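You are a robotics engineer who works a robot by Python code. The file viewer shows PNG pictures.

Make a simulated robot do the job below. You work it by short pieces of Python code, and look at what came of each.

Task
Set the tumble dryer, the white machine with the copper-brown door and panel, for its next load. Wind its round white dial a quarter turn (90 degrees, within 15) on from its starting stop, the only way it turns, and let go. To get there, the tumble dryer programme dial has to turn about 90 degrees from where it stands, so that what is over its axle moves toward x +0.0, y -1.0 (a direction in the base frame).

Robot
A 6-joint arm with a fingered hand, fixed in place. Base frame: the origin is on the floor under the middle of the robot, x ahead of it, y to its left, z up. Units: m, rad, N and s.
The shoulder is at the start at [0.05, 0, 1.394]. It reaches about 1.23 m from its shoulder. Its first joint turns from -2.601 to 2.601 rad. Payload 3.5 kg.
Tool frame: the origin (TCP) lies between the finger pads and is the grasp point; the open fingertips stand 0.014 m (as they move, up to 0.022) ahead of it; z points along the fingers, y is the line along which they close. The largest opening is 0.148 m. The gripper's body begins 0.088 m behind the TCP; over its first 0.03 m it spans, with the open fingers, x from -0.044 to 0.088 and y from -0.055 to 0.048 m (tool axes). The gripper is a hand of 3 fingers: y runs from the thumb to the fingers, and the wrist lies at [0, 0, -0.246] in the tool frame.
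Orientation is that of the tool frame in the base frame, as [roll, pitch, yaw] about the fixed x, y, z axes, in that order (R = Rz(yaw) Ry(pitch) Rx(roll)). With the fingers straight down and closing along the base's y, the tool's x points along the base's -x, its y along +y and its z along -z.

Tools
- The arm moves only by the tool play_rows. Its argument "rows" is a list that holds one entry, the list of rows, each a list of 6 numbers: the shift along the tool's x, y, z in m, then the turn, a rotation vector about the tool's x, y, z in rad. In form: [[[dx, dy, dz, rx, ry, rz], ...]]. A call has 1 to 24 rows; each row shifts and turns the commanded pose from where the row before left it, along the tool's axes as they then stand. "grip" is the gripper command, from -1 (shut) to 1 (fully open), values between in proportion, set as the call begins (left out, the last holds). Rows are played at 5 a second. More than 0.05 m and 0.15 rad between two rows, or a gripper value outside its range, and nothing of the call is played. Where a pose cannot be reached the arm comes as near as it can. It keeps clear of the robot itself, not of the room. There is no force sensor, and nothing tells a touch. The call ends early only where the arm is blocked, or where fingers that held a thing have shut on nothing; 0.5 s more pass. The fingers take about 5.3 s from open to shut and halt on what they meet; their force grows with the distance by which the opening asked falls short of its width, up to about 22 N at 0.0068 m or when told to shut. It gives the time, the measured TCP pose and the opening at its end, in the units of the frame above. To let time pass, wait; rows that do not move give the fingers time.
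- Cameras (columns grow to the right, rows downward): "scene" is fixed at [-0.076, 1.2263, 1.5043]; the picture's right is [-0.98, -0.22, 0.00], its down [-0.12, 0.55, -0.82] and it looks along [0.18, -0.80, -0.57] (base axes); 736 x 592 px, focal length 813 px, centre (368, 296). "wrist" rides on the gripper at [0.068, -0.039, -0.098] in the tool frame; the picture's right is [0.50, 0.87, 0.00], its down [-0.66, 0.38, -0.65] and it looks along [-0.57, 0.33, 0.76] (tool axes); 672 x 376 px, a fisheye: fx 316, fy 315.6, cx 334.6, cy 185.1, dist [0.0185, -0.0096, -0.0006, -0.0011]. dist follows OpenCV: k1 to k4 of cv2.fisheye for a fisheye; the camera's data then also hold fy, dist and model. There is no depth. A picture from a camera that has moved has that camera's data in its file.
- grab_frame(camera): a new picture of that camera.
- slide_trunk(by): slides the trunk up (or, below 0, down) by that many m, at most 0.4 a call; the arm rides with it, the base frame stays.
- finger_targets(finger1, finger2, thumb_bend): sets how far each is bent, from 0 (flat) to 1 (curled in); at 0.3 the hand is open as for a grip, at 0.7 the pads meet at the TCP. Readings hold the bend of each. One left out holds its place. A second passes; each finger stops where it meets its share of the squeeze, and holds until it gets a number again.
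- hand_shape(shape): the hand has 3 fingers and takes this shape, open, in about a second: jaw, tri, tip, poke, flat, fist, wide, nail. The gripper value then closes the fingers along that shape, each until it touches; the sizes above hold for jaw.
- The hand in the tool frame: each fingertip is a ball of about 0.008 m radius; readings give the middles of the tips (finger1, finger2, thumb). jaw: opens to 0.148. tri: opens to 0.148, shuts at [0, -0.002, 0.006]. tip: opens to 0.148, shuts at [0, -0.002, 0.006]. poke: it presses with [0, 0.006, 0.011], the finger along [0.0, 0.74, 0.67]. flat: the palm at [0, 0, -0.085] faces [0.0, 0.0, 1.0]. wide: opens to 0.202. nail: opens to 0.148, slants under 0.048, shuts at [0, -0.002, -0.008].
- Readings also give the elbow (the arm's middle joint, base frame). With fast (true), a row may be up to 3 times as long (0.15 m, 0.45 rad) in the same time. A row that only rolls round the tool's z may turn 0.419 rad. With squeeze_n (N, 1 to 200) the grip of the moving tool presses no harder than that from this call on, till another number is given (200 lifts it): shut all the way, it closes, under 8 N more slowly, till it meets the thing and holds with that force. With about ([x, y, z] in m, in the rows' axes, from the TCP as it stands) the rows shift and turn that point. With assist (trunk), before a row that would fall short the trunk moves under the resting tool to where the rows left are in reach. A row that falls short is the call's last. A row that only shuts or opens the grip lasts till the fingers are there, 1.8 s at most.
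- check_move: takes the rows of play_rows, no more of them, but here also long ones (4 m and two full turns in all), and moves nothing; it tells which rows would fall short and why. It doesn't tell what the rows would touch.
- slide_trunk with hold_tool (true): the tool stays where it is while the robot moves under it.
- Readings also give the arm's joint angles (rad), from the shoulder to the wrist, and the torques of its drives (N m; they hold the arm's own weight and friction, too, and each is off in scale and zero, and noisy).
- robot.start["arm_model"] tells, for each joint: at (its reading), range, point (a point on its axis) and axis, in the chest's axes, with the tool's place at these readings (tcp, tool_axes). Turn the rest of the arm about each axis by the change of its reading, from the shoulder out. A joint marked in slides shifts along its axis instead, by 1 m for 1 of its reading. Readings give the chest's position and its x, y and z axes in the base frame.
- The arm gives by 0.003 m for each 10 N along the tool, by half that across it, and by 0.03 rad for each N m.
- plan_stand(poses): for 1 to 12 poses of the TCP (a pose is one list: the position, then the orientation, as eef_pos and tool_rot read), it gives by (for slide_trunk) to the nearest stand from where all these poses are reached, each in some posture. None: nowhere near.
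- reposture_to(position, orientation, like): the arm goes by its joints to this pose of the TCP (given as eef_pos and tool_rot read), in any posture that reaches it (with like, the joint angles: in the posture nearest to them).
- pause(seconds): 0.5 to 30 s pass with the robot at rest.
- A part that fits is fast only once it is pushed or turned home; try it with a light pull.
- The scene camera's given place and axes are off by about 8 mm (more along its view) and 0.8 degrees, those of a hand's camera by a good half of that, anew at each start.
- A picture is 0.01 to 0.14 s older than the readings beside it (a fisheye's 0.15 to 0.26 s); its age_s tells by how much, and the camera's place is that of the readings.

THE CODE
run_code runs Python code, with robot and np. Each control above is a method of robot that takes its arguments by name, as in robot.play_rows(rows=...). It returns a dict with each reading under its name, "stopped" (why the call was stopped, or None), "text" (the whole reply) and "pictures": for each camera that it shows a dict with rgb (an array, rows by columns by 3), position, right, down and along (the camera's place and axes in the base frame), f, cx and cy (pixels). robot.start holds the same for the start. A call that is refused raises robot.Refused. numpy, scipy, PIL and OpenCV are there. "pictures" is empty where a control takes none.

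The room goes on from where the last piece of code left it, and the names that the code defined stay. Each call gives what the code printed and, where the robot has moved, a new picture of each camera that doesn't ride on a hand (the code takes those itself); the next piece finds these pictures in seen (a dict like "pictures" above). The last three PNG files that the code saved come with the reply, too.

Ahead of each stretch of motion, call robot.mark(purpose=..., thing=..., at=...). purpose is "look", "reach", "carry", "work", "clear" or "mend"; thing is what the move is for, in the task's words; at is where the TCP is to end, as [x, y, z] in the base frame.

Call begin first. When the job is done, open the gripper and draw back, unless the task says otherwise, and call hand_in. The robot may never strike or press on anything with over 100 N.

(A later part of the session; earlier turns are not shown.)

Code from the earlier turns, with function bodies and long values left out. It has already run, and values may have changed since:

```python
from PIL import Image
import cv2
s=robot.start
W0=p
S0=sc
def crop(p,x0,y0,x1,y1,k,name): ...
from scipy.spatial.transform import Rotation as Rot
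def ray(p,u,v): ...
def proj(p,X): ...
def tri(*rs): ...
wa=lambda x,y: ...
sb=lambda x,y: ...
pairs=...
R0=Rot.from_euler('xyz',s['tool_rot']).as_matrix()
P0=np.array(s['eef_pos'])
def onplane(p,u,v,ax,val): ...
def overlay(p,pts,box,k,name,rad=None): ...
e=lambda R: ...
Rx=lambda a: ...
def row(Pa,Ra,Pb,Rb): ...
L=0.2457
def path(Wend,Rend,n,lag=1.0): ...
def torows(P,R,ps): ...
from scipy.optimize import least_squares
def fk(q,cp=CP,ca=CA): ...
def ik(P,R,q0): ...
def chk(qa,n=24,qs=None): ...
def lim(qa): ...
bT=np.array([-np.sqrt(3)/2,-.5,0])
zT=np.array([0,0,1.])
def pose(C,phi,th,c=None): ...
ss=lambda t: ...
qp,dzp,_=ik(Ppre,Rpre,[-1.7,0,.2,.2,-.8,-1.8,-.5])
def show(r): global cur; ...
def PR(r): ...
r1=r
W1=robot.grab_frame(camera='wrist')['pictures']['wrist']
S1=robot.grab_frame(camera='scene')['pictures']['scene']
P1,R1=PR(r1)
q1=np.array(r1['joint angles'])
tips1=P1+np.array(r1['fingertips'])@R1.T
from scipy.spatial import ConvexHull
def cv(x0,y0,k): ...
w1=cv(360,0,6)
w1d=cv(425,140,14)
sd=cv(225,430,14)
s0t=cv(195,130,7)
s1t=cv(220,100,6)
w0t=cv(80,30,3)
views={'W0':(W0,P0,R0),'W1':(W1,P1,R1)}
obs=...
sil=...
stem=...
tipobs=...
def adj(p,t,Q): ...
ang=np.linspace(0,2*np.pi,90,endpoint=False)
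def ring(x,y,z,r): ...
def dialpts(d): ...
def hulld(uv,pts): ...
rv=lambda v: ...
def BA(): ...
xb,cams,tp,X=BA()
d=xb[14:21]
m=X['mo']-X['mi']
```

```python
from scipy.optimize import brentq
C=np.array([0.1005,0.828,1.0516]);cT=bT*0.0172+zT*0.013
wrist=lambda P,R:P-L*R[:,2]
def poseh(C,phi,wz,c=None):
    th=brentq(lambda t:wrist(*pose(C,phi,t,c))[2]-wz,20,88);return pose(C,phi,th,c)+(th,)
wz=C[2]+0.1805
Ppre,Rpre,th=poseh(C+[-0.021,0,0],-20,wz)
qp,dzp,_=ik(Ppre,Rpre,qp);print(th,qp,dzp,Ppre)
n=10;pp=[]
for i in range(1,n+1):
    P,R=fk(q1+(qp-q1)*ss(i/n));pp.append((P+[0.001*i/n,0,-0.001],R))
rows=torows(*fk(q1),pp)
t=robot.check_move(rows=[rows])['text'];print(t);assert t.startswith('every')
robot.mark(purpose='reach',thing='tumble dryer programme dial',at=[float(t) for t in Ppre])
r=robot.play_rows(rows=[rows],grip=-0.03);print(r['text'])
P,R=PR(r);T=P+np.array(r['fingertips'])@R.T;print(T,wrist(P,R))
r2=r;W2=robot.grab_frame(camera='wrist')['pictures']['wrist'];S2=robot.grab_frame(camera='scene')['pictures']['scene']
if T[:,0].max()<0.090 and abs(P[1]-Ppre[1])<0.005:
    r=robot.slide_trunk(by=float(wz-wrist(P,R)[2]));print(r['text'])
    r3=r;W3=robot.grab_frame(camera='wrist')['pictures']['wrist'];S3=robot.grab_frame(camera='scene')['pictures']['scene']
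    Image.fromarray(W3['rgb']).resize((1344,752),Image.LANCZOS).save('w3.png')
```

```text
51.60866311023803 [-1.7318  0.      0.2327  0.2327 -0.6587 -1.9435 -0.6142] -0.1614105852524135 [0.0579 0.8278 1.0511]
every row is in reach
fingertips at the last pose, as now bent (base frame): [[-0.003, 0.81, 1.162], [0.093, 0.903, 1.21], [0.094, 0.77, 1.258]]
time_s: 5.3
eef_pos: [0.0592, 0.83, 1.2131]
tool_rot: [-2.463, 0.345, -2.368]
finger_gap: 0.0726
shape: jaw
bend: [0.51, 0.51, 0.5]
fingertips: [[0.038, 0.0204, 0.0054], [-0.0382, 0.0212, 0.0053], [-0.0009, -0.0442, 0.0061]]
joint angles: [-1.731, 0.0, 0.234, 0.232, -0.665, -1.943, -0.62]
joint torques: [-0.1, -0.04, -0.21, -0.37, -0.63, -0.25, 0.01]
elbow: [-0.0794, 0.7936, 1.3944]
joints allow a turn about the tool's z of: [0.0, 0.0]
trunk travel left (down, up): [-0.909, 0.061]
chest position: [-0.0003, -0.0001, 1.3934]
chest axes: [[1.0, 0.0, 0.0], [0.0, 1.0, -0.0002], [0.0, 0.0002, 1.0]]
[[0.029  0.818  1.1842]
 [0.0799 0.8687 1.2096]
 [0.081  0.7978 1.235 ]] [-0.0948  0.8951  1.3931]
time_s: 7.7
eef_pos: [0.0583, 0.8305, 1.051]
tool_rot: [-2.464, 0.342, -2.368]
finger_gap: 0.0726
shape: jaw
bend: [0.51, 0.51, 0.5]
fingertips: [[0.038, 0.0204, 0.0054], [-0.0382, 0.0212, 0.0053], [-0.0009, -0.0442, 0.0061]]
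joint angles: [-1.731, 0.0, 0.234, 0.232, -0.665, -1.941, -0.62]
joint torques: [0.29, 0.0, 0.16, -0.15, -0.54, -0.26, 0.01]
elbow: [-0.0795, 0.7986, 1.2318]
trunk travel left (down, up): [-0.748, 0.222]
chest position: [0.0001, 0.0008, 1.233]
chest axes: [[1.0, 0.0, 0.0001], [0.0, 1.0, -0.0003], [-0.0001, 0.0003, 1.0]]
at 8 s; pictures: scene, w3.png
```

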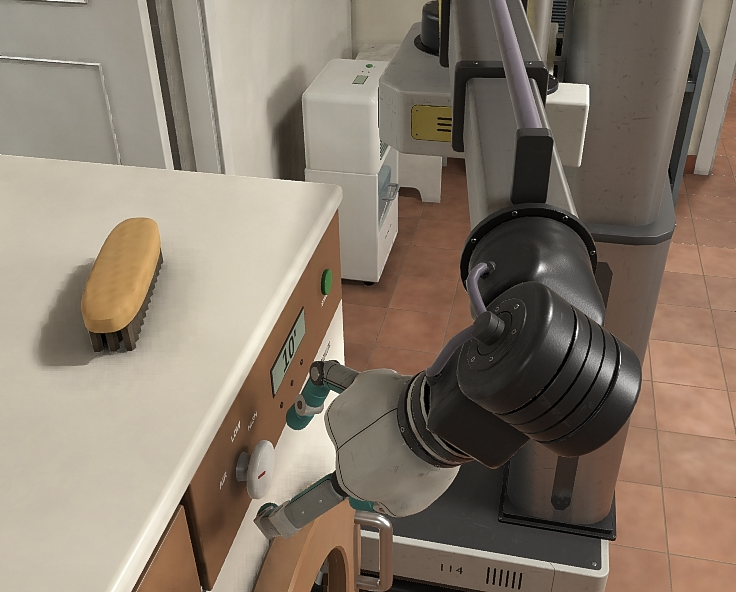

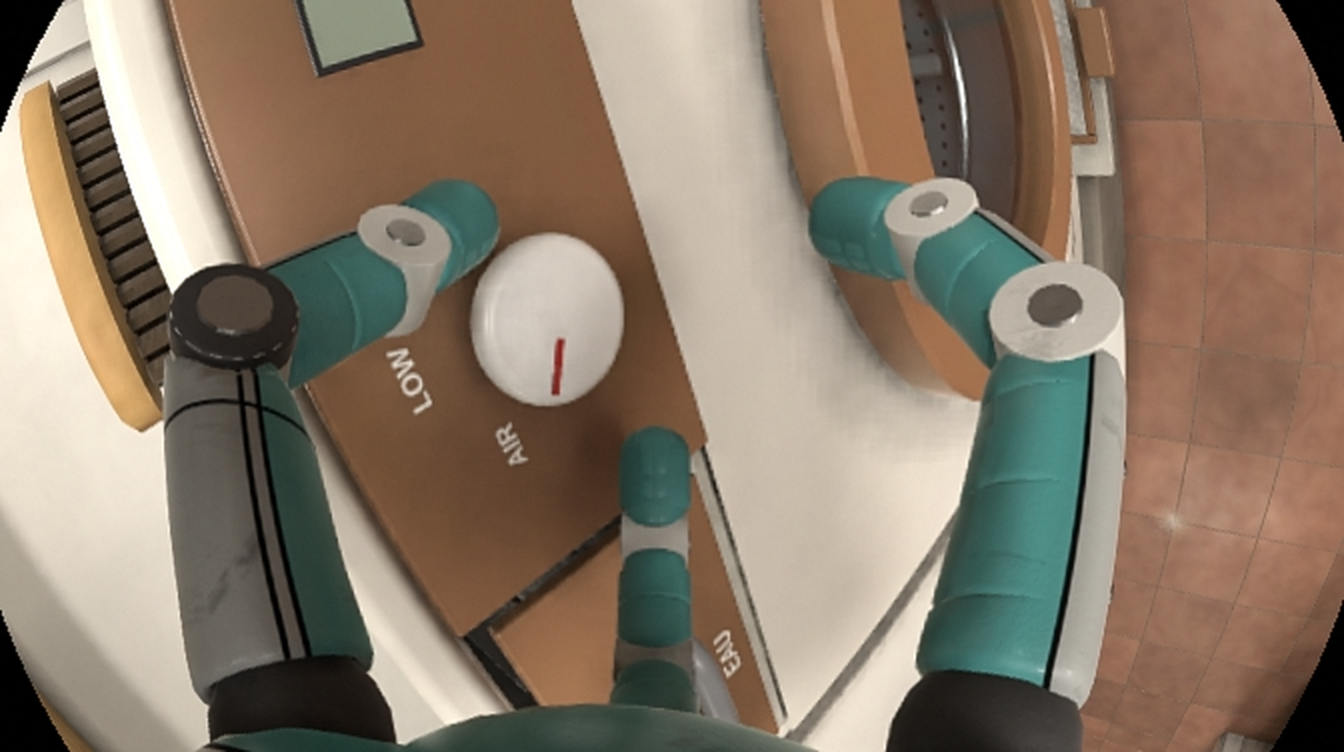

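```python
P3,R3=PR(r3);tips3=P3+np.array(r3['fingertips'])@R3.T;print(tips3)
def wcam(p,R): return adj(p,R@xb[6:9],rv(R@xb[9:12]))
c3=wcam(W3,R3)
overlay(c3,np.vstack([ring(d[0]+.003,*d[1:4]),ring(d[0]+d[4]-.003,*d[1:4]),X['mi'],X['mo'],X['dTL'],X['dBL']]),(140,0,340,220),6,'a.png')
overlay(c3,tips3,(170,70,500,300),4,'b.png',0.009)
sc3=dict(cams['S']);sc3['rgb']=S3['rgb']
overlay(sc3,tips3[1:],(220,350,370,560),6,'c.png',0.009)
```

```text
[[0.028  0.8184 1.0222]
 [0.079  0.8692 1.0474]
 [0.0801 0.7983 1.0729]]
at 8 s; pictures: a.png, b.png, c.png
```

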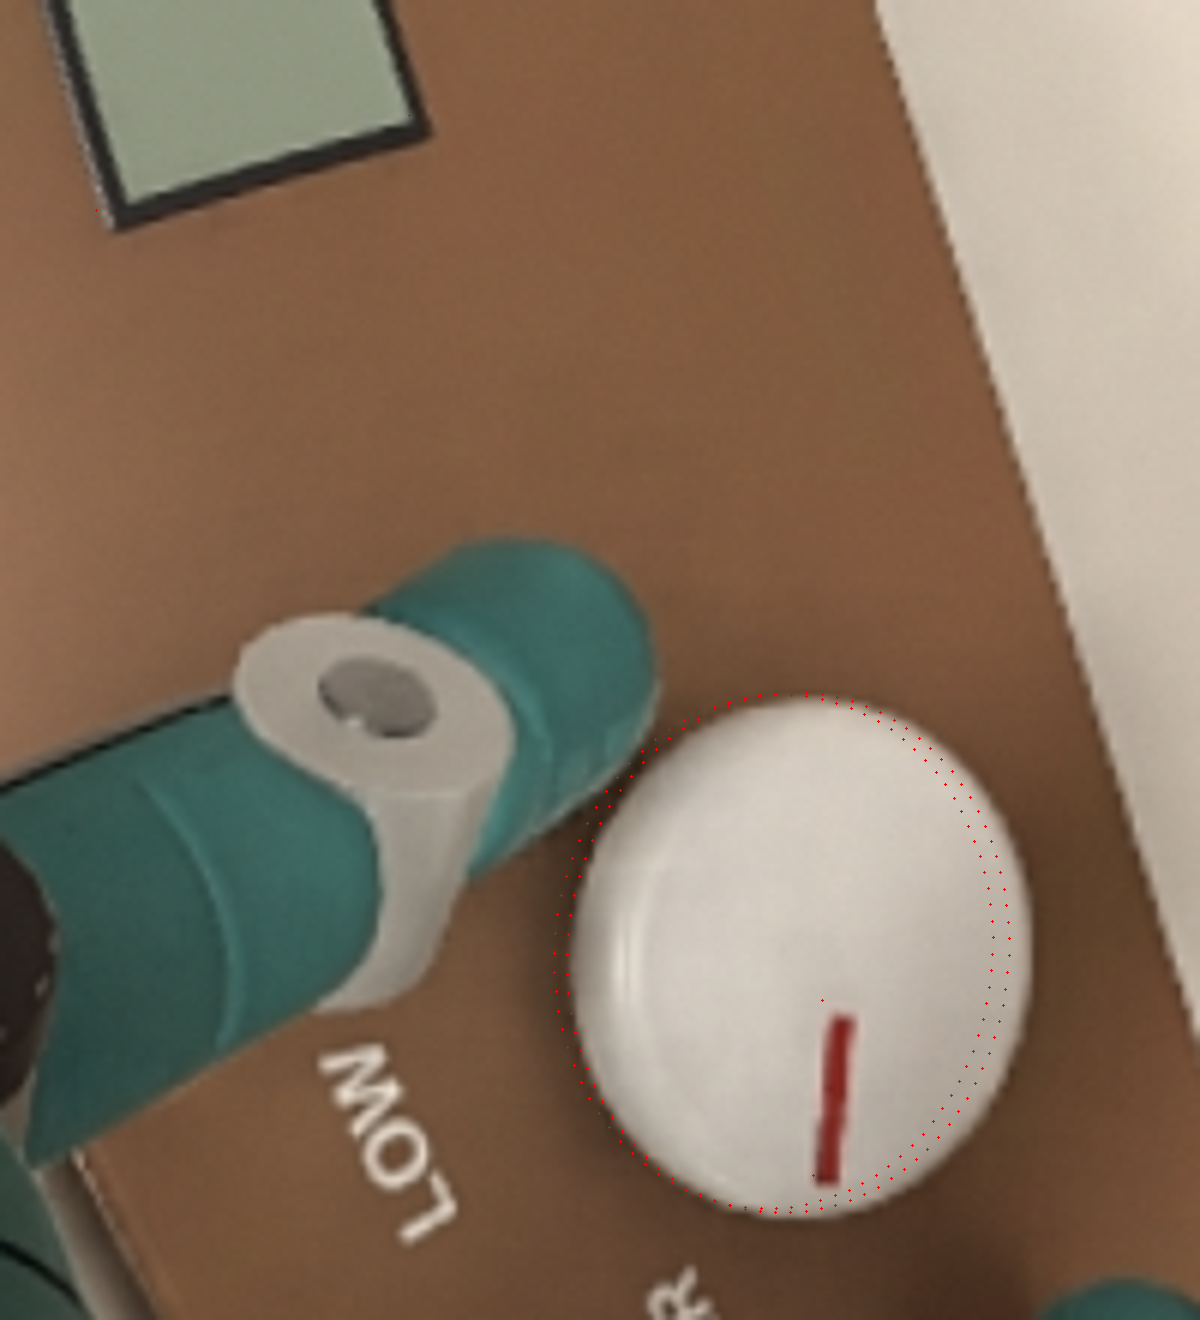

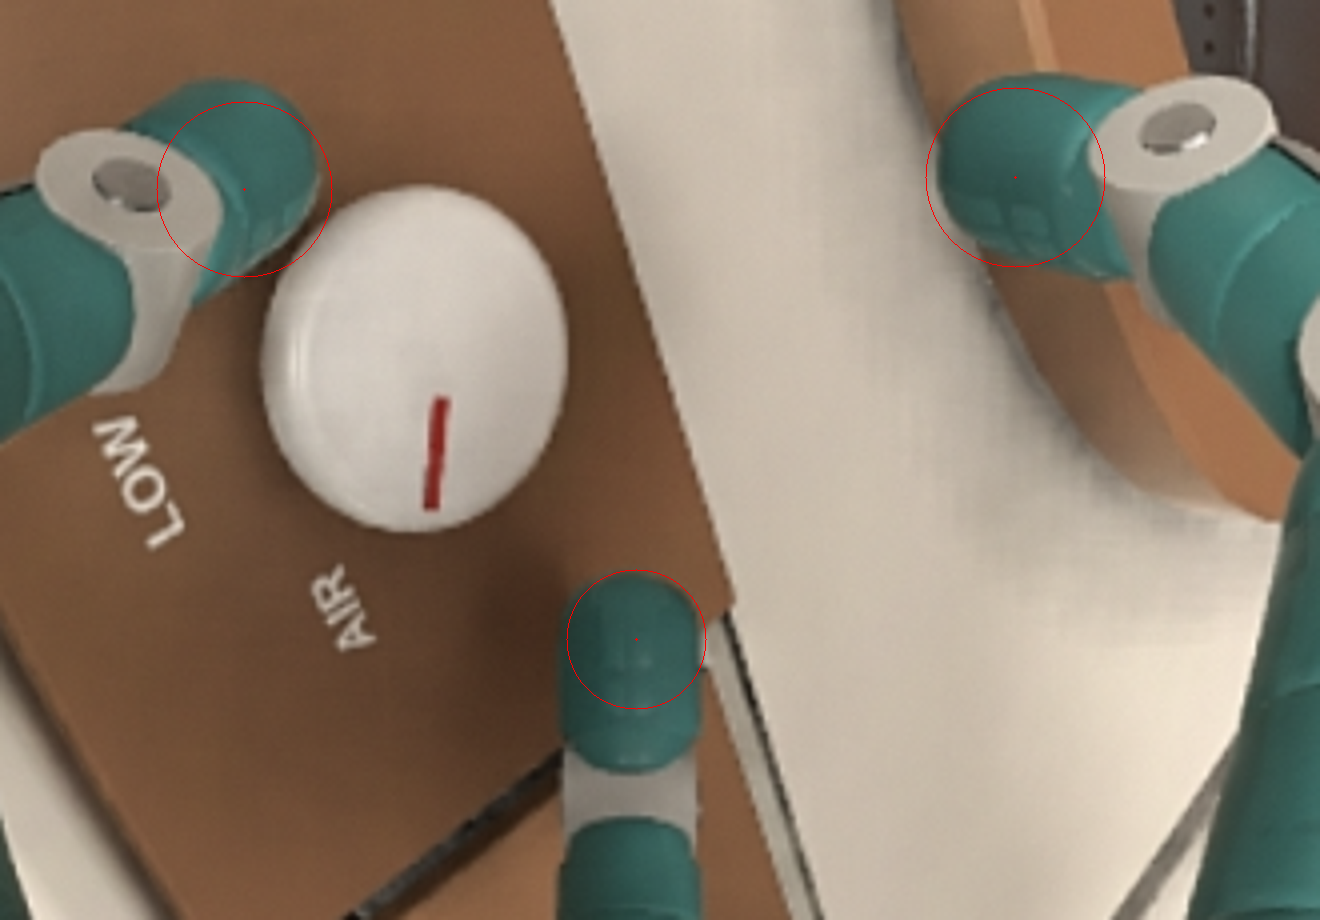

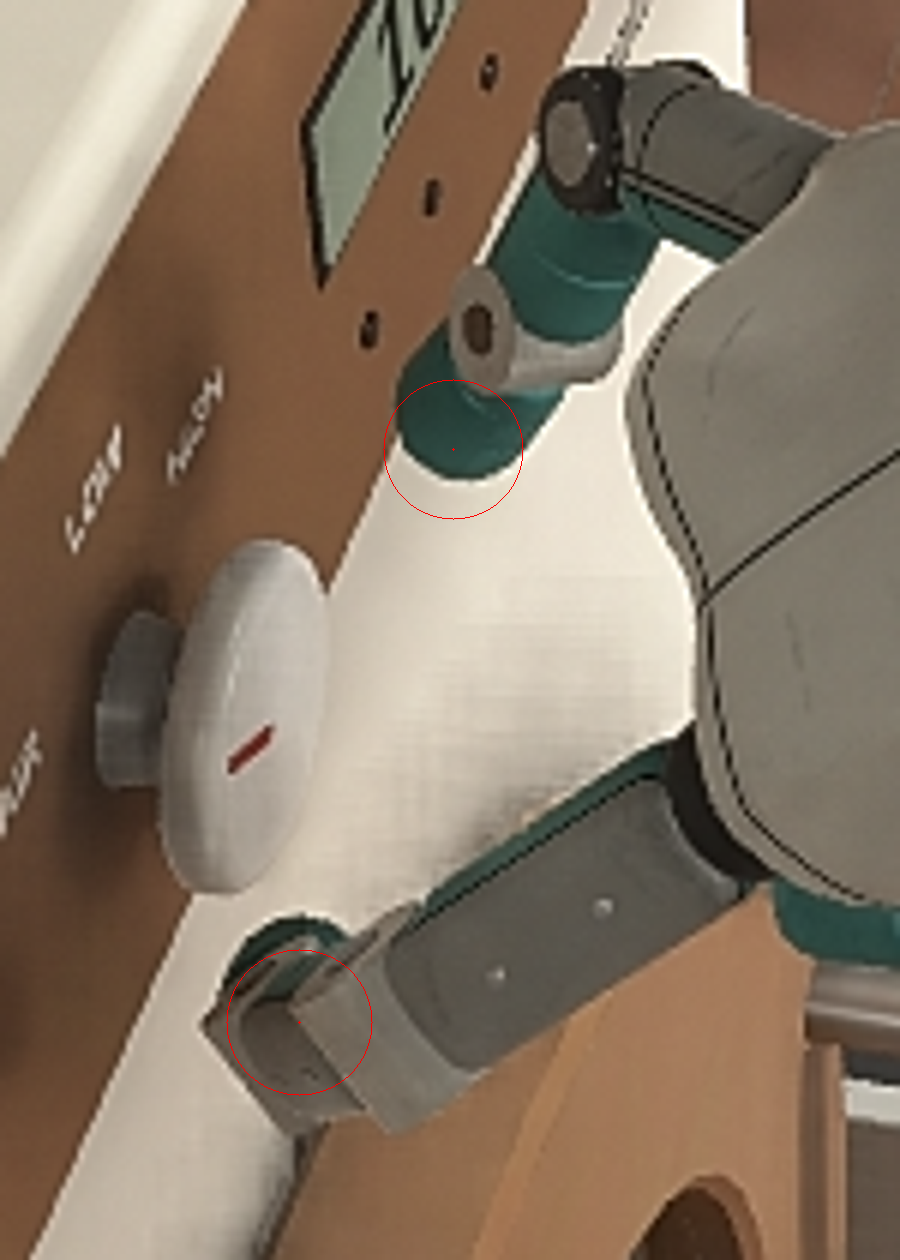

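```python
w3=cv(140,0,6);w3t=cv(170,70,4);s3t=cv(220,350,6)
views['W3']=(W3,P3,R3)
obs+=[('W3','mi',w3(844,1016)),('W3','mo',w3(826,1184)),('W3','dTL',w3(114,232)),('W3','dBL',w3(431,134))]
sil['W3']=[w3(*t) for t in [(815,695),(700,725),(620,810),(578,910),(571,980),(595,1085),(670,1178),(795,1218),(910,1188),(995,1090),(1031,945),(1005,820),(930,732)]]
tipobs+=[('S','W3',r3,[None,s3t(298,990),s3t(466,410)]),('W3','W3',r3,[w3t(1028,164),w3t(631,640),w3t(228,172)])]
xb,cams,tp,X=BA();d=xb[14:21]
print(xb[21:39].reshape(3,6))
m=X['mo']-X['mi'];print('mark angle',np.degrees(np.arctan2(-m[1],m[2])),np.degrees(np.arctan2(-(X['mo'][1]-d[1]),X['mo'][2]-d[2])))
print('true tcp',tp['W3'][0],'read',P3,'planned',Ppre)
print(robot.check_move(rows=[[[0,0,0,0,0,0]]])['text']);print(tips3)
for dz in (-5,-4,-3,-2,2,3,4,5):
    print(dz,robot.check_move(rows=[[row(P3,R3,P3+[0,0,dz/1000],R3)]])['text'][:20])
```

```text
rms 0.5215566760179352 max 2.4275505277116025
cam [-0.0062  0.006  -0.0003  0.0019 -0.0168  0.0051  0.0007  0.003  -0.0038
 -0.0009  0.0017 -0.0024  0.0004  0.0011]
dial [0.0959 0.8303 1.0495 0.0223 0.0081 0.0112 0.1157] +- [0.0009 0.0008 0.0011 0.0002 0.0003 0.0003 0.0009]
btn [0.1117 0.5897 1.0622]
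dBL [0.1158 0.7513 1.0495]
dBR [0.1157 0.6583 1.0493]
dTL [0.1162 0.7514 1.0788]
dTR [0.1159 0.6583 1.0787]
l1 [0.1159 0.6748 1.0272]
l2 [0.116  0.7049 1.0271]
l3 [0.116  0.735  1.0271]
mi [0.095  0.834  1.0517]
mo [0.0957 0.8467 1.0585]
[[ 0.0003 -0.0003 -0.0002 -0.0003 -0.0001 -0.0001]
 [ 0.0002  0.0006 -0.0002  0.0001  0.0003 -0.0001]
 [-0.0004 -0.0003  0.0004  0.0002 -0.0001 -0.0002]]
mark angle -61.799035009850115 -61.47336401169093
true tcp [0.0579 0.8302 1.0514] read [0.0583 0.8305 1.051 ] planned [0.0579 0.8278 1.0511]
every row is in reach
fingertips at the last pose, as now bent (base frame): [[0.027, 0.818, 1.023], [0.079, 0.868, 1.049], [0.079, 0.797, 1.074]]
[[0.028  0.8184 1.0222]
 [0.079  0.8692 1.0474]
 [0.0801 0.7983 1.0729]]
-5 would fall short: ro
-4 would fall short: ro
-3 every row is in reac
-2 every row is in reac
2 every row is in reac
3 every row is in reac
4 would fall short: ro
5 would fall short: ro
at 8 s; pictures: scene
```

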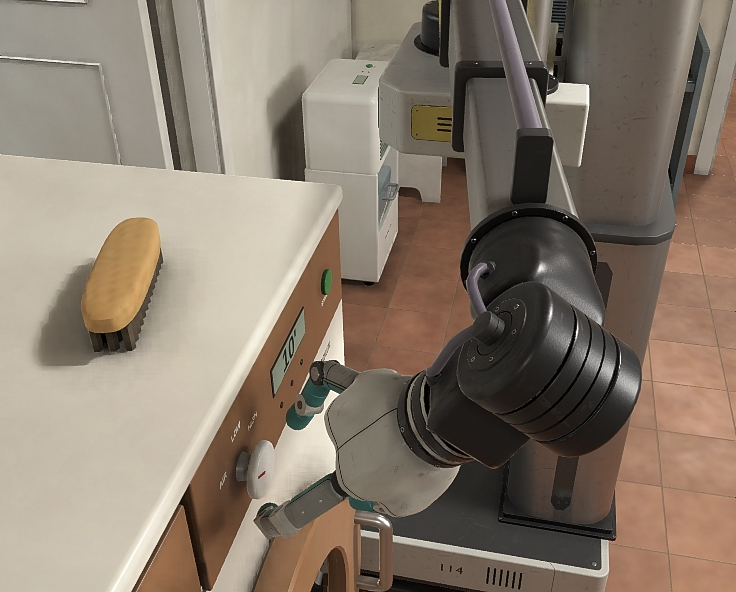

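```python
C=np.array([0.1000,0.8303,1.0498]);cT=bT*0.0177+zT*0.006
Pc,Rc=tp['W3'];wz=wrist(Pc,Rc)[2];print(wz)
Pg,Rg2,th=poseh(C,-20,wz);print(Pg,th)
Cn=Pc+Rc@cT
pin=[poseh(Cn+(C-Cn)*np.array([ss(i/5),ss(i/3),ss(i/3)]),-20,wz)[:2] for i in range(1,6)]
def stroke(a,b,n,C_=None,c=None): return [poseh(C if C_ is None else C_,a+(b-a)*ss(i/n),wz,c)[:2] for i in range(1,n+1)]
st=stroke(-20,27,14)
for ph in (-20,0,27): 
    P,R,th=poseh(C,ph,wz);print(ph,th,ik(P,R,qp)[0])
t=robot.check_move(rows=[torows(Pc,Rc,pin+st)])['text'];print(t);assert t.startswith('every')
def go(ps,**kw):
    global Pc,Rc,r
    rows=torows(Pc,Rc,ps);t=robot.check_move(rows=[rows])['text'];assert t.startswith('every'),t
    r=robot.play_rows(rows=[rows],**kw);Pc,Rc=ps[-1];print(r['text']);print('aim',Pc,np.array(e(Rc)));return r
def look():
    global Wn,Sn
    Wn=robot.grab_frame(camera='wrist')['pictures']['wrist'];Sn=robot.grab_frame(camera='scene')['pictures']['scene']
    P,R=PR(r);T=P+np.array(r['fingertips'])@R.T;print('tips-C',T-C,'mid',(T[1]+T[2])/2-C,'dist',np.linalg.norm(T[1]-T[2]))
    overlay(wcam(Wn,R),ring(d[0]+d[4]/2,*d[1:4])[::3],(130,30,430,300),4,'a.png');crop(Sn,200,380,340,550,6,'b.png')
robot.mark(purpose='reach',thing='tumble dryer programme dial',at=[float(t) for t in Pg])
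go(pin,grip=-0.1);look()
```

```text
1.231781257532838
[0.0821 0.8284 1.0446] 54.15371371904139
-20 54.15371371904139 [-1.6954  0.      0.2318  0.2318 -0.6225 -1.9261 -0.6286]
0 50.17843768945742 [-1.7206  0.      0.1999  0.1999 -0.6895 -1.6665 -0.4085]
27 58.0649969924099 [-1.7038  0.      0.1521  0.1521 -0.6503 -1.2538 -0.1461]
every row is in reach
fingertips at the last pose, as now bent (base frame): [[0.048, 0.843, 1.022], [0.104, 0.861, 1.07], [0.104, 0.795, 1.035]]
time_s: 9.1
eef_pos: [0.0828, 0.8272, 1.0443]
tool_rot: [-2.494, 0.309, -2.402]
finger_gap: 0.067
shape: jaw
bend: [0.53, 0.53, 0.52]
fingertips: [[0.0346, 0.0203, 0.0053], [-0.0349, 0.02, 0.0048], [0.0, -0.0405, 0.006]]
joint angles: [-1.693, 0.0, 0.232, 0.232, -0.623, -1.932, -0.63]
joint torques: [0.07, -0.03, -0.17, 0.25, -0.65, -0.33, 0.0]
elbow: [-0.0489, 0.7978, 1.2311]
joints allow a turn about the tool's z of: [3.491, -2.269]
trunk travel left (down, up): [-0.748, 0.222]
chest position: [0.0002, 0.0, 1.231]
chest axes: [[1.0, 0.0, 0.0001], [0.0, 1.0, -0.0002], [-0.0001, 0.0002, 1.0]]
aim [0.0821 0.8284 1.0446] [-2.498   0.3105 -2.3998]
tips-C [[-0.0466 -0.0123 -0.0317]
 [ 0.0021  0.0322 -0.01  ]
 [ 0.0026 -0.0337  0.0132]] mid [ 0.0024 -0.0007  0.0016] dist 0.06985484950953642
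at 9 s; pictures: scene, a.png, b.png
```

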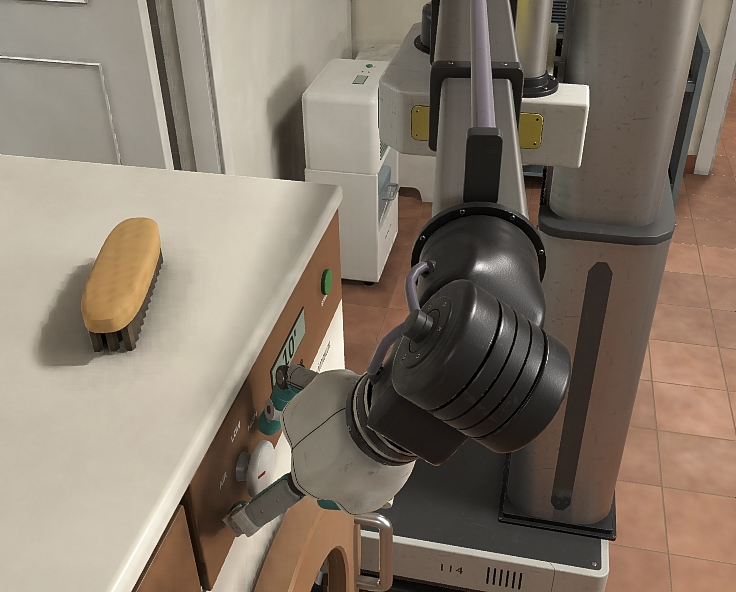

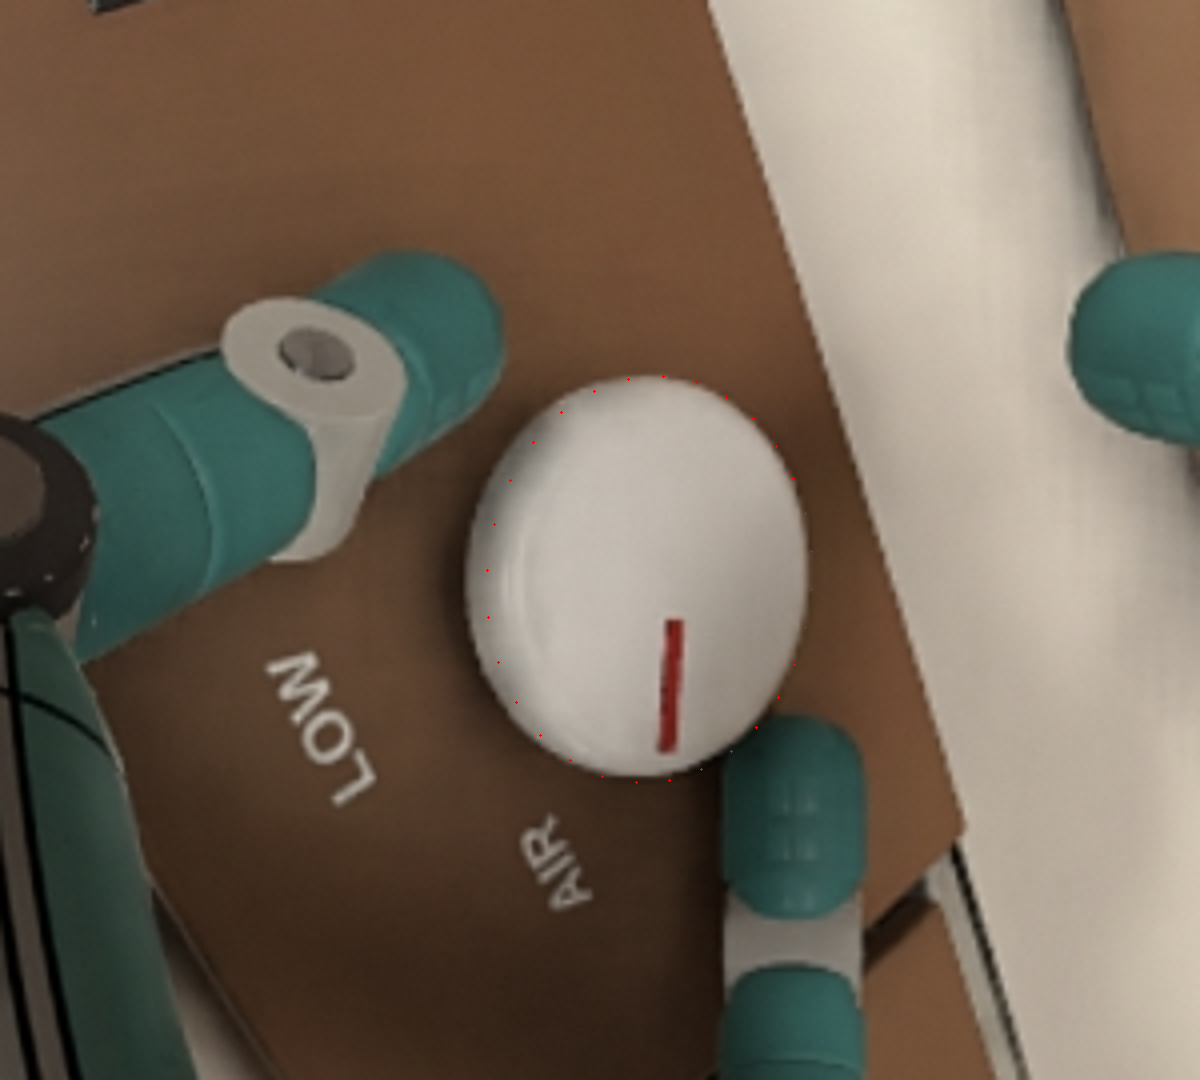

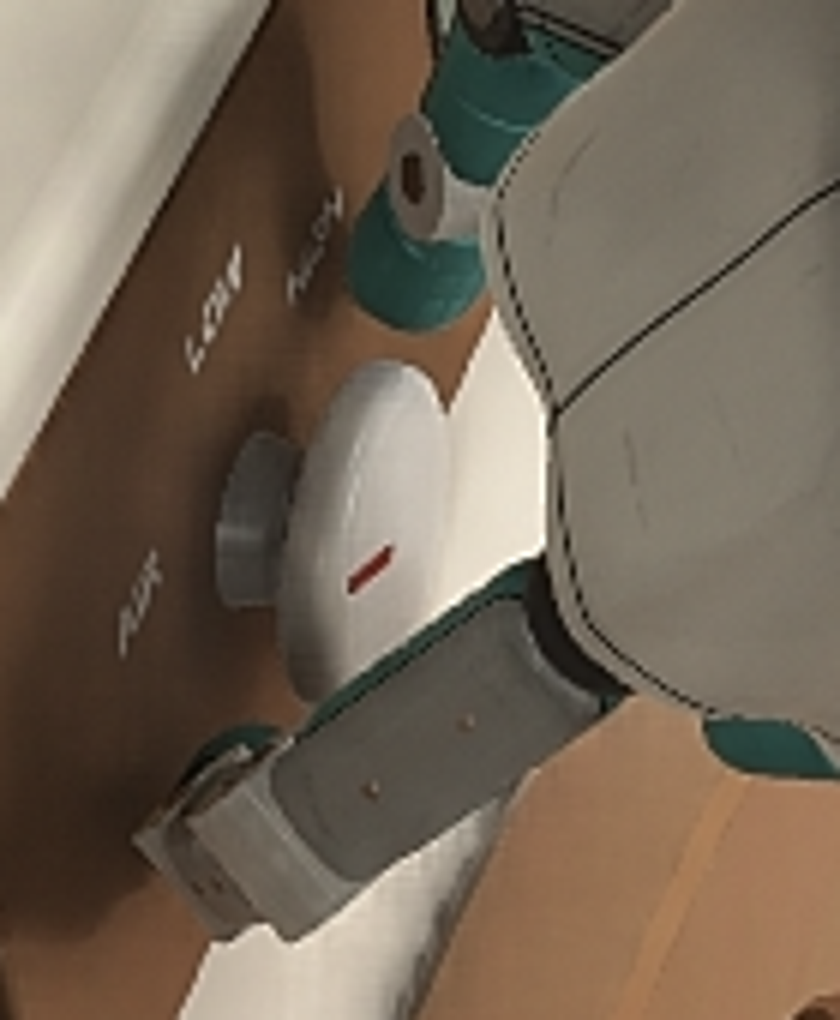

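```python
r=robot.finger_targets(finger2=0.62,thumb_bend=0.62);print(r['text']);look()
```

```text
time_s: 10.4
eef_pos: [0.0826, 0.8226, 1.0475]
tool_rot: [-2.49, 0.309, -2.407]
finger_gap: 0.0395
shape: fingers
bend: [0.53, 0.56, 0.62]
fingertips: [[0.0346, 0.0203, 0.0053], [-0.027, 0.0197, 0.0074], [-0.0001, -0.022, 0.0066]]
joint angles: [-1.695, 0.0, 0.232, 0.23, -0.625, -1.937, -0.625]
joint torques: [0.35, -0.03, 9.51, 8.51, -0.28, 2.24, -0.05]
elbow: [-0.0466, 0.7981, 1.2321]
trunk travel left (down, up): [-0.748, 0.222]
chest position: [-0.0001, -0.0011, 1.2306]
chest axes: [[1.0, 0.0, 0.0001], [0.0, 1.0, 0.001], [-0.0001, -0.001, 1.0]]
tips-C [[-0.0468 -0.0168 -0.0286]
 [-0.0018  0.0215 -0.0111]
 [-0.0047 -0.0252  0.0054]] mid [-0.0033 -0.0019 -0.0028] dist 0.04963003123110041
at 10 s; pictures: scene, a.png, b.png
```

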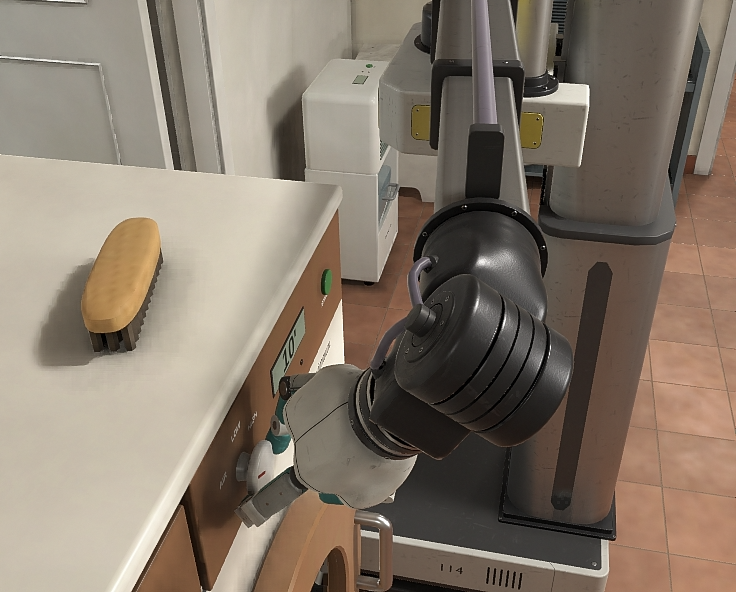

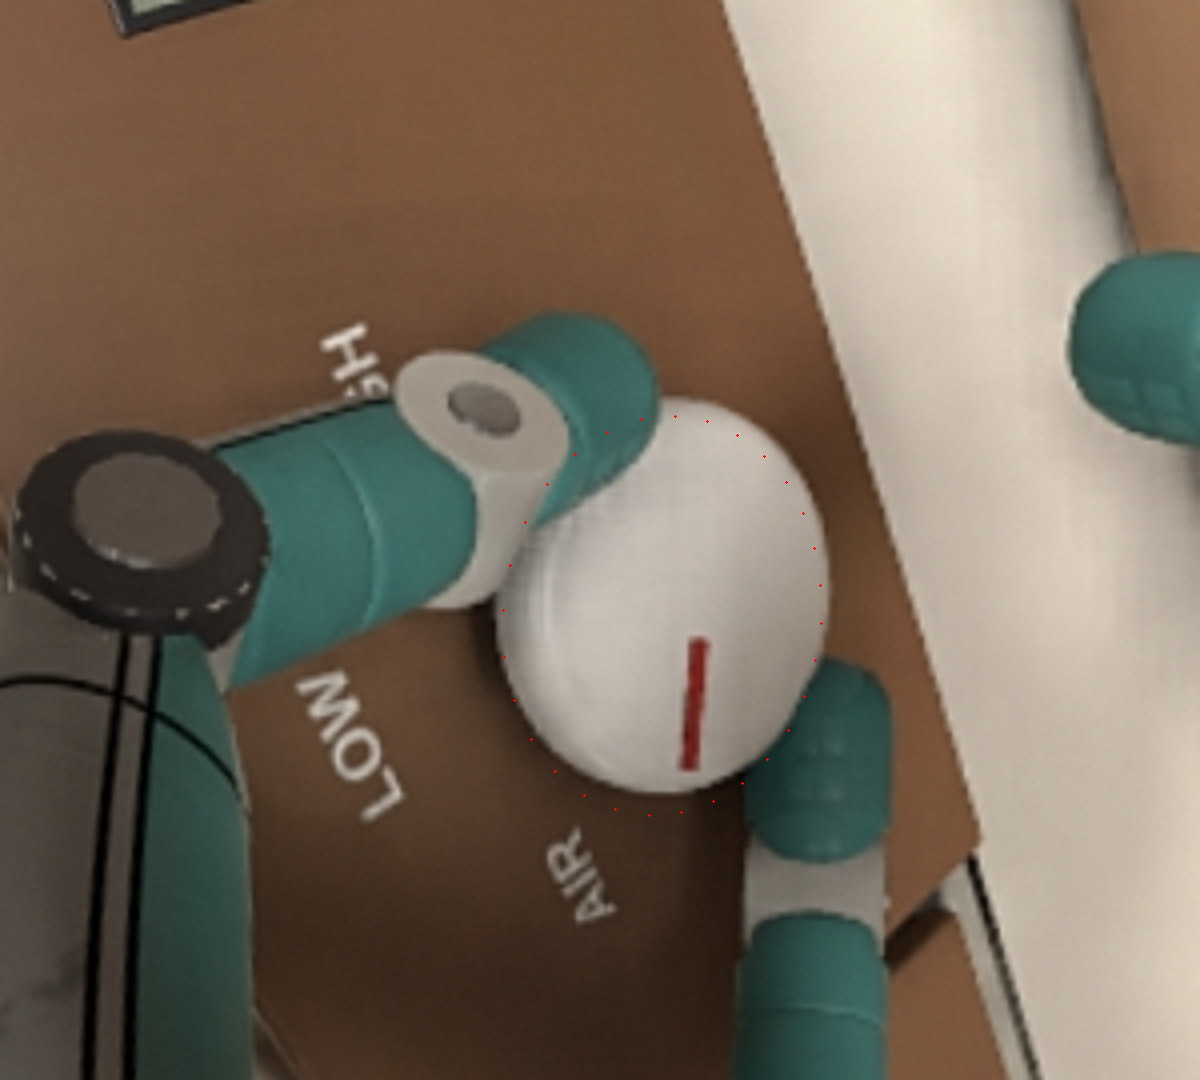

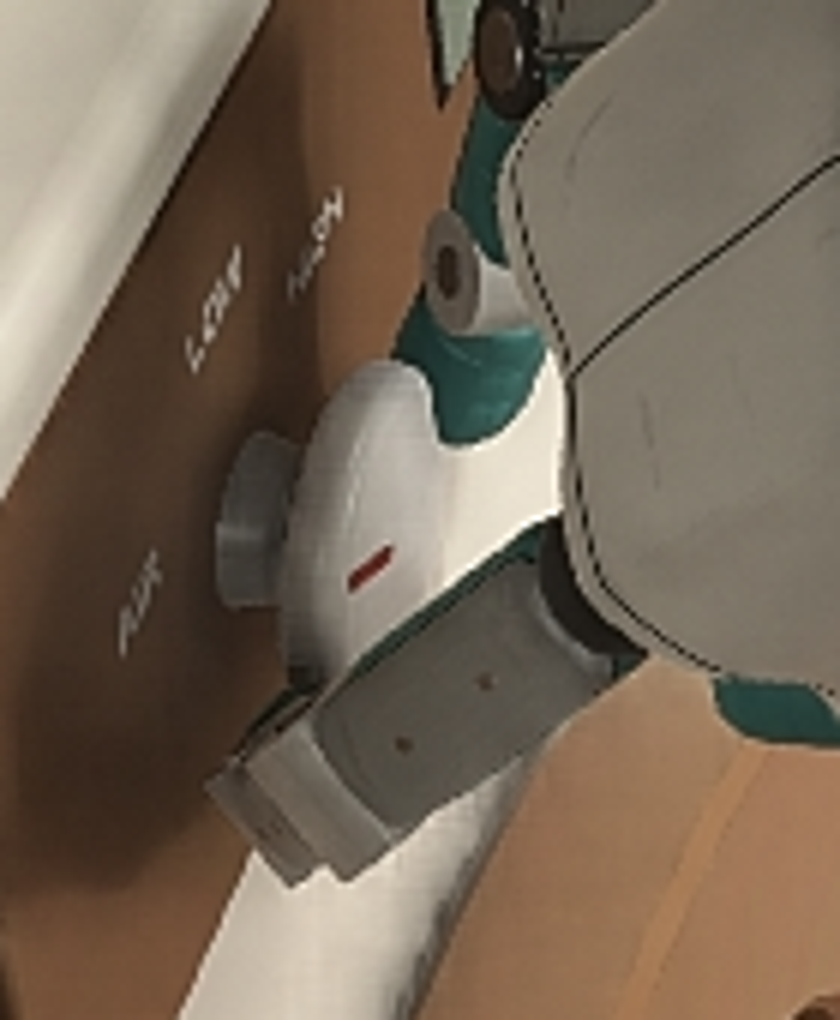

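```python
P,R=PR(r);T=P+np.array(r['fingertips'])@R.T
sc=dict(cams['S']);sc['rgb']=Sn['rgb']
overlay(sc,T[1:],(215,400,315,540),8,'a.png',0.008)
overlay(wcam(Wn,R),T[1:],(180,70,400,280),5,'b.png',0.008)
def mark_angle(p,R=None,cam=None):
    cam=cam or wcam(p,R);im=p['rgb'].astype(int)
    poly=proj(cam,ring(d[0],d[1],d[2],0.0205)).round().astype(np.int32);mk=np.zeros(im.shape[:2],np.uint8);cv2.fillPoly(mk,[poly],1)
    red=(im[...,0]>im[...,1]*1.7)&(im[...,1]-im[...,2]<0.2*(im[...,0]-im[...,2]))&(mk>0)
    v,u=np.nonzero(red)
    if len(u)<5: return None
    Q=np.array([onplane(cam,a,b,0,d[0]-.0003) for a,b in zip(u,v)])[:,1:]
    m=Q.mean(0);ax=np.linalg.svd(Q-m)[2][0];rad=m-d[1:3];ax*=np.sign(ax@rad)
    return round(float(np.degrees(np.arctan2(-ax[0],ax[1]))),1),round(float(np.degrees(np.arctan2(-rad[0],rad[1]))),1),len(u)
print(mark_angle(W3,R3),mark_angle(S0,cam=cams['S']),mark_angle(Wn,R),mark_angle(Sn,cam=cams['S']))
print(robot.check_move(rows=[[[0,0,0,0,0,0]]])['text']);print(Pc+np.array(r['fingertips'])@Rc.T)
print(robot.check_move(rows=[torows(Pc,Rc,st)])['text'])
```

```text
(-59.7, -62.9, 84) (-58.3, -64.2, 14) (-58.9, -58.6, 116) (-55.8, -63.0, 13)
every row is in reach
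fingertips at the last pose, as now bent (base frame): [[0.053, 0.818, 1.019], [0.098, 0.857, 1.036], [0.095, 0.81, 1.053]]
[[0.0527 0.8192 1.0184]
 [0.0974 0.8578 1.036 ]
 [0.095  0.811  1.0522]]
every row is in reach
fingertips at the last pose, as now bent (base frame): [[0.051, 0.843, 1.024], [0.098, 0.859, 1.061], [0.095, 0.814, 1.039]]
at 10 s; pictures: scene, a.png, b.png
```

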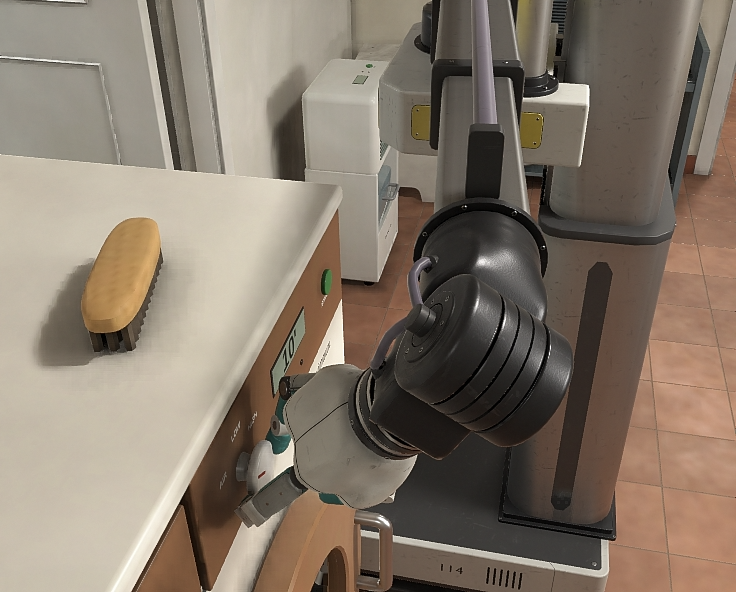

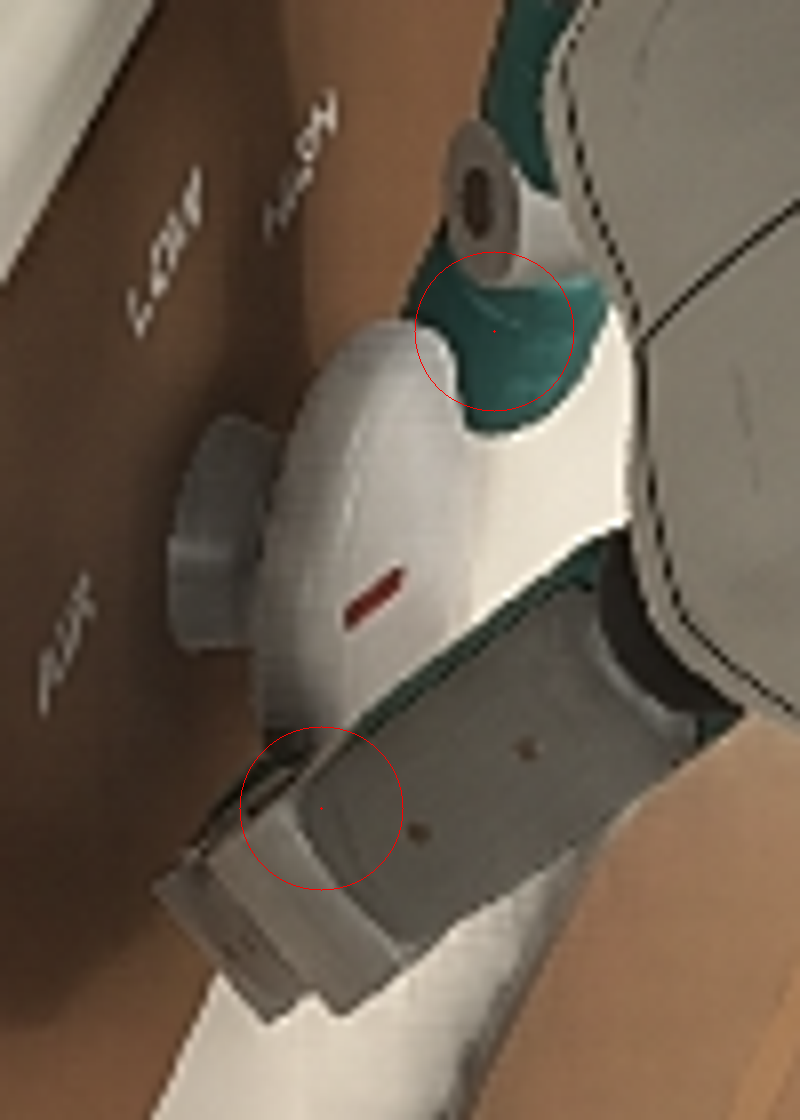

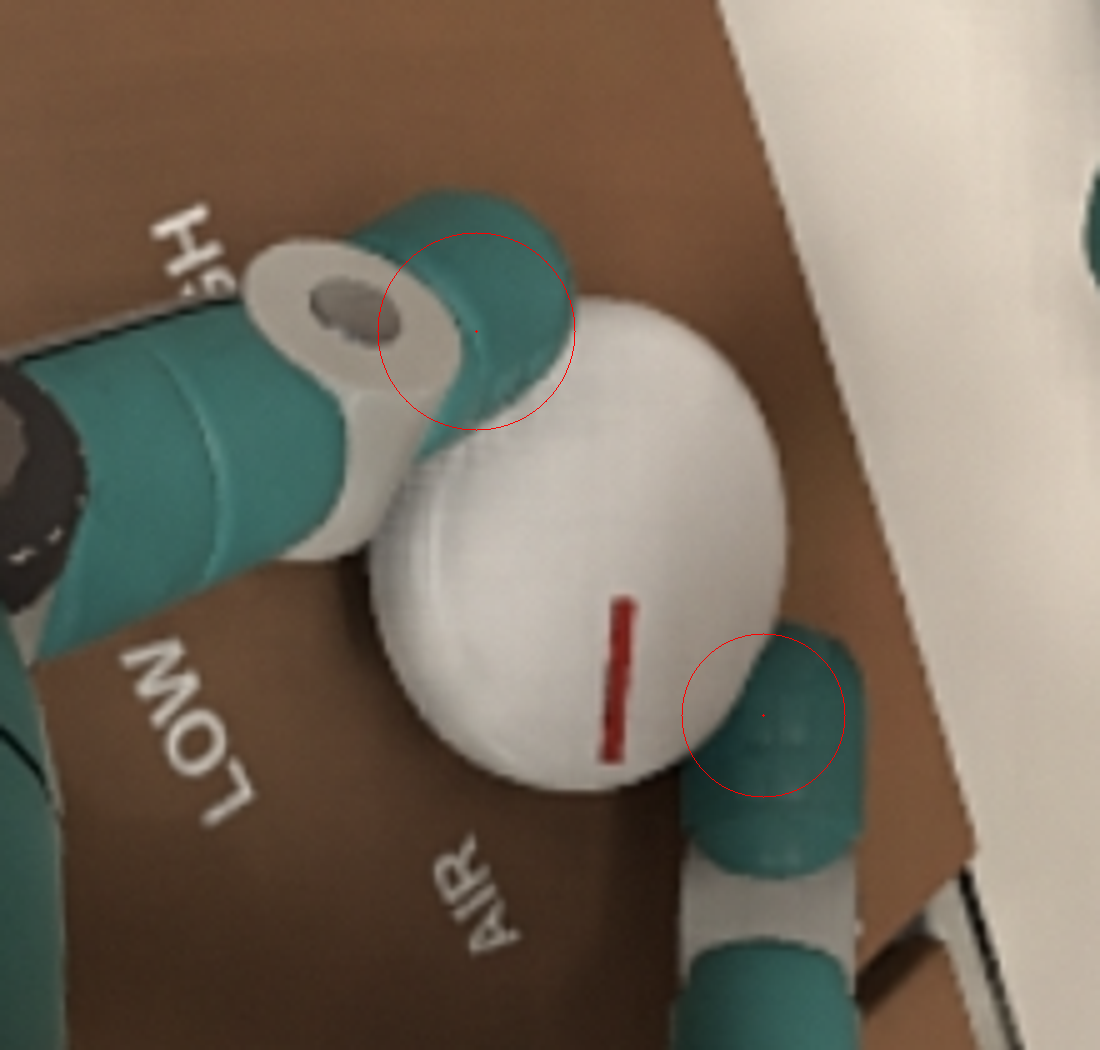

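```python
c2=bT*0.0150+zT*0.006
n=12
st=[poseh(C,-20+48*ss(i/n),wz,cT+(c2-cT)*ss(i/3))[:2] for i in range(1,n+1)]
robot.mark(purpose='work',thing='tumble dryer programme dial',at=[float(t) for t in st[-1][0]])
go(st);look();print(mark_angle(Wn,PR(r)[1]),mark_angle(Sn,cam=cams['S']))
```

```text
time_s: 13.2
eef_pos: [0.0806, 0.8317, 1.0461]
tool_rot: [2.91, 0.688, -2.85]
finger_gap: 0.0428
shape: fingers
bend: [0.53, 0.59, 0.61]
fingertips: [[0.0346, 0.0203, 0.0053], [-0.0217, 0.0172, 0.0081], [-0.0004, -0.0261, 0.007]]
joint angles: [-1.703, 0.0, 0.15, 0.148, -0.651, -1.241, -0.129]
joint torques: [4.47, 0.05, 4.66, 4.41, -2.51, 1.34, -0.14]
elbow: [-0.0345, 0.6325, 1.2291]
joints allow a turn about the tool's z of: [3.142, -2.793]
trunk travel left (down, up): [-0.748, 0.222]
chest position: [-0.0001, 0.001, 1.2314]
chest axes: [[1.0, 0.0, 0.0006], [0.0, 1.0, -0.0001], [-0.0006, 0.0001, 1.0]]
aim [0.0841 0.8316 1.0473] [ 2.9136  0.6909 -2.842 ]
tips-C [[-0.0507  0.0139 -0.0261]
 [-0.0063  0.0248  0.007 ]
 [-0.0045 -0.019  -0.0133]] mid [-0.0054  0.0029 -0.0031] dist 0.048267898234748155
(-14.3, -21.9, 97) None
at 13 s; pictures: scene, a.png, b.png
```

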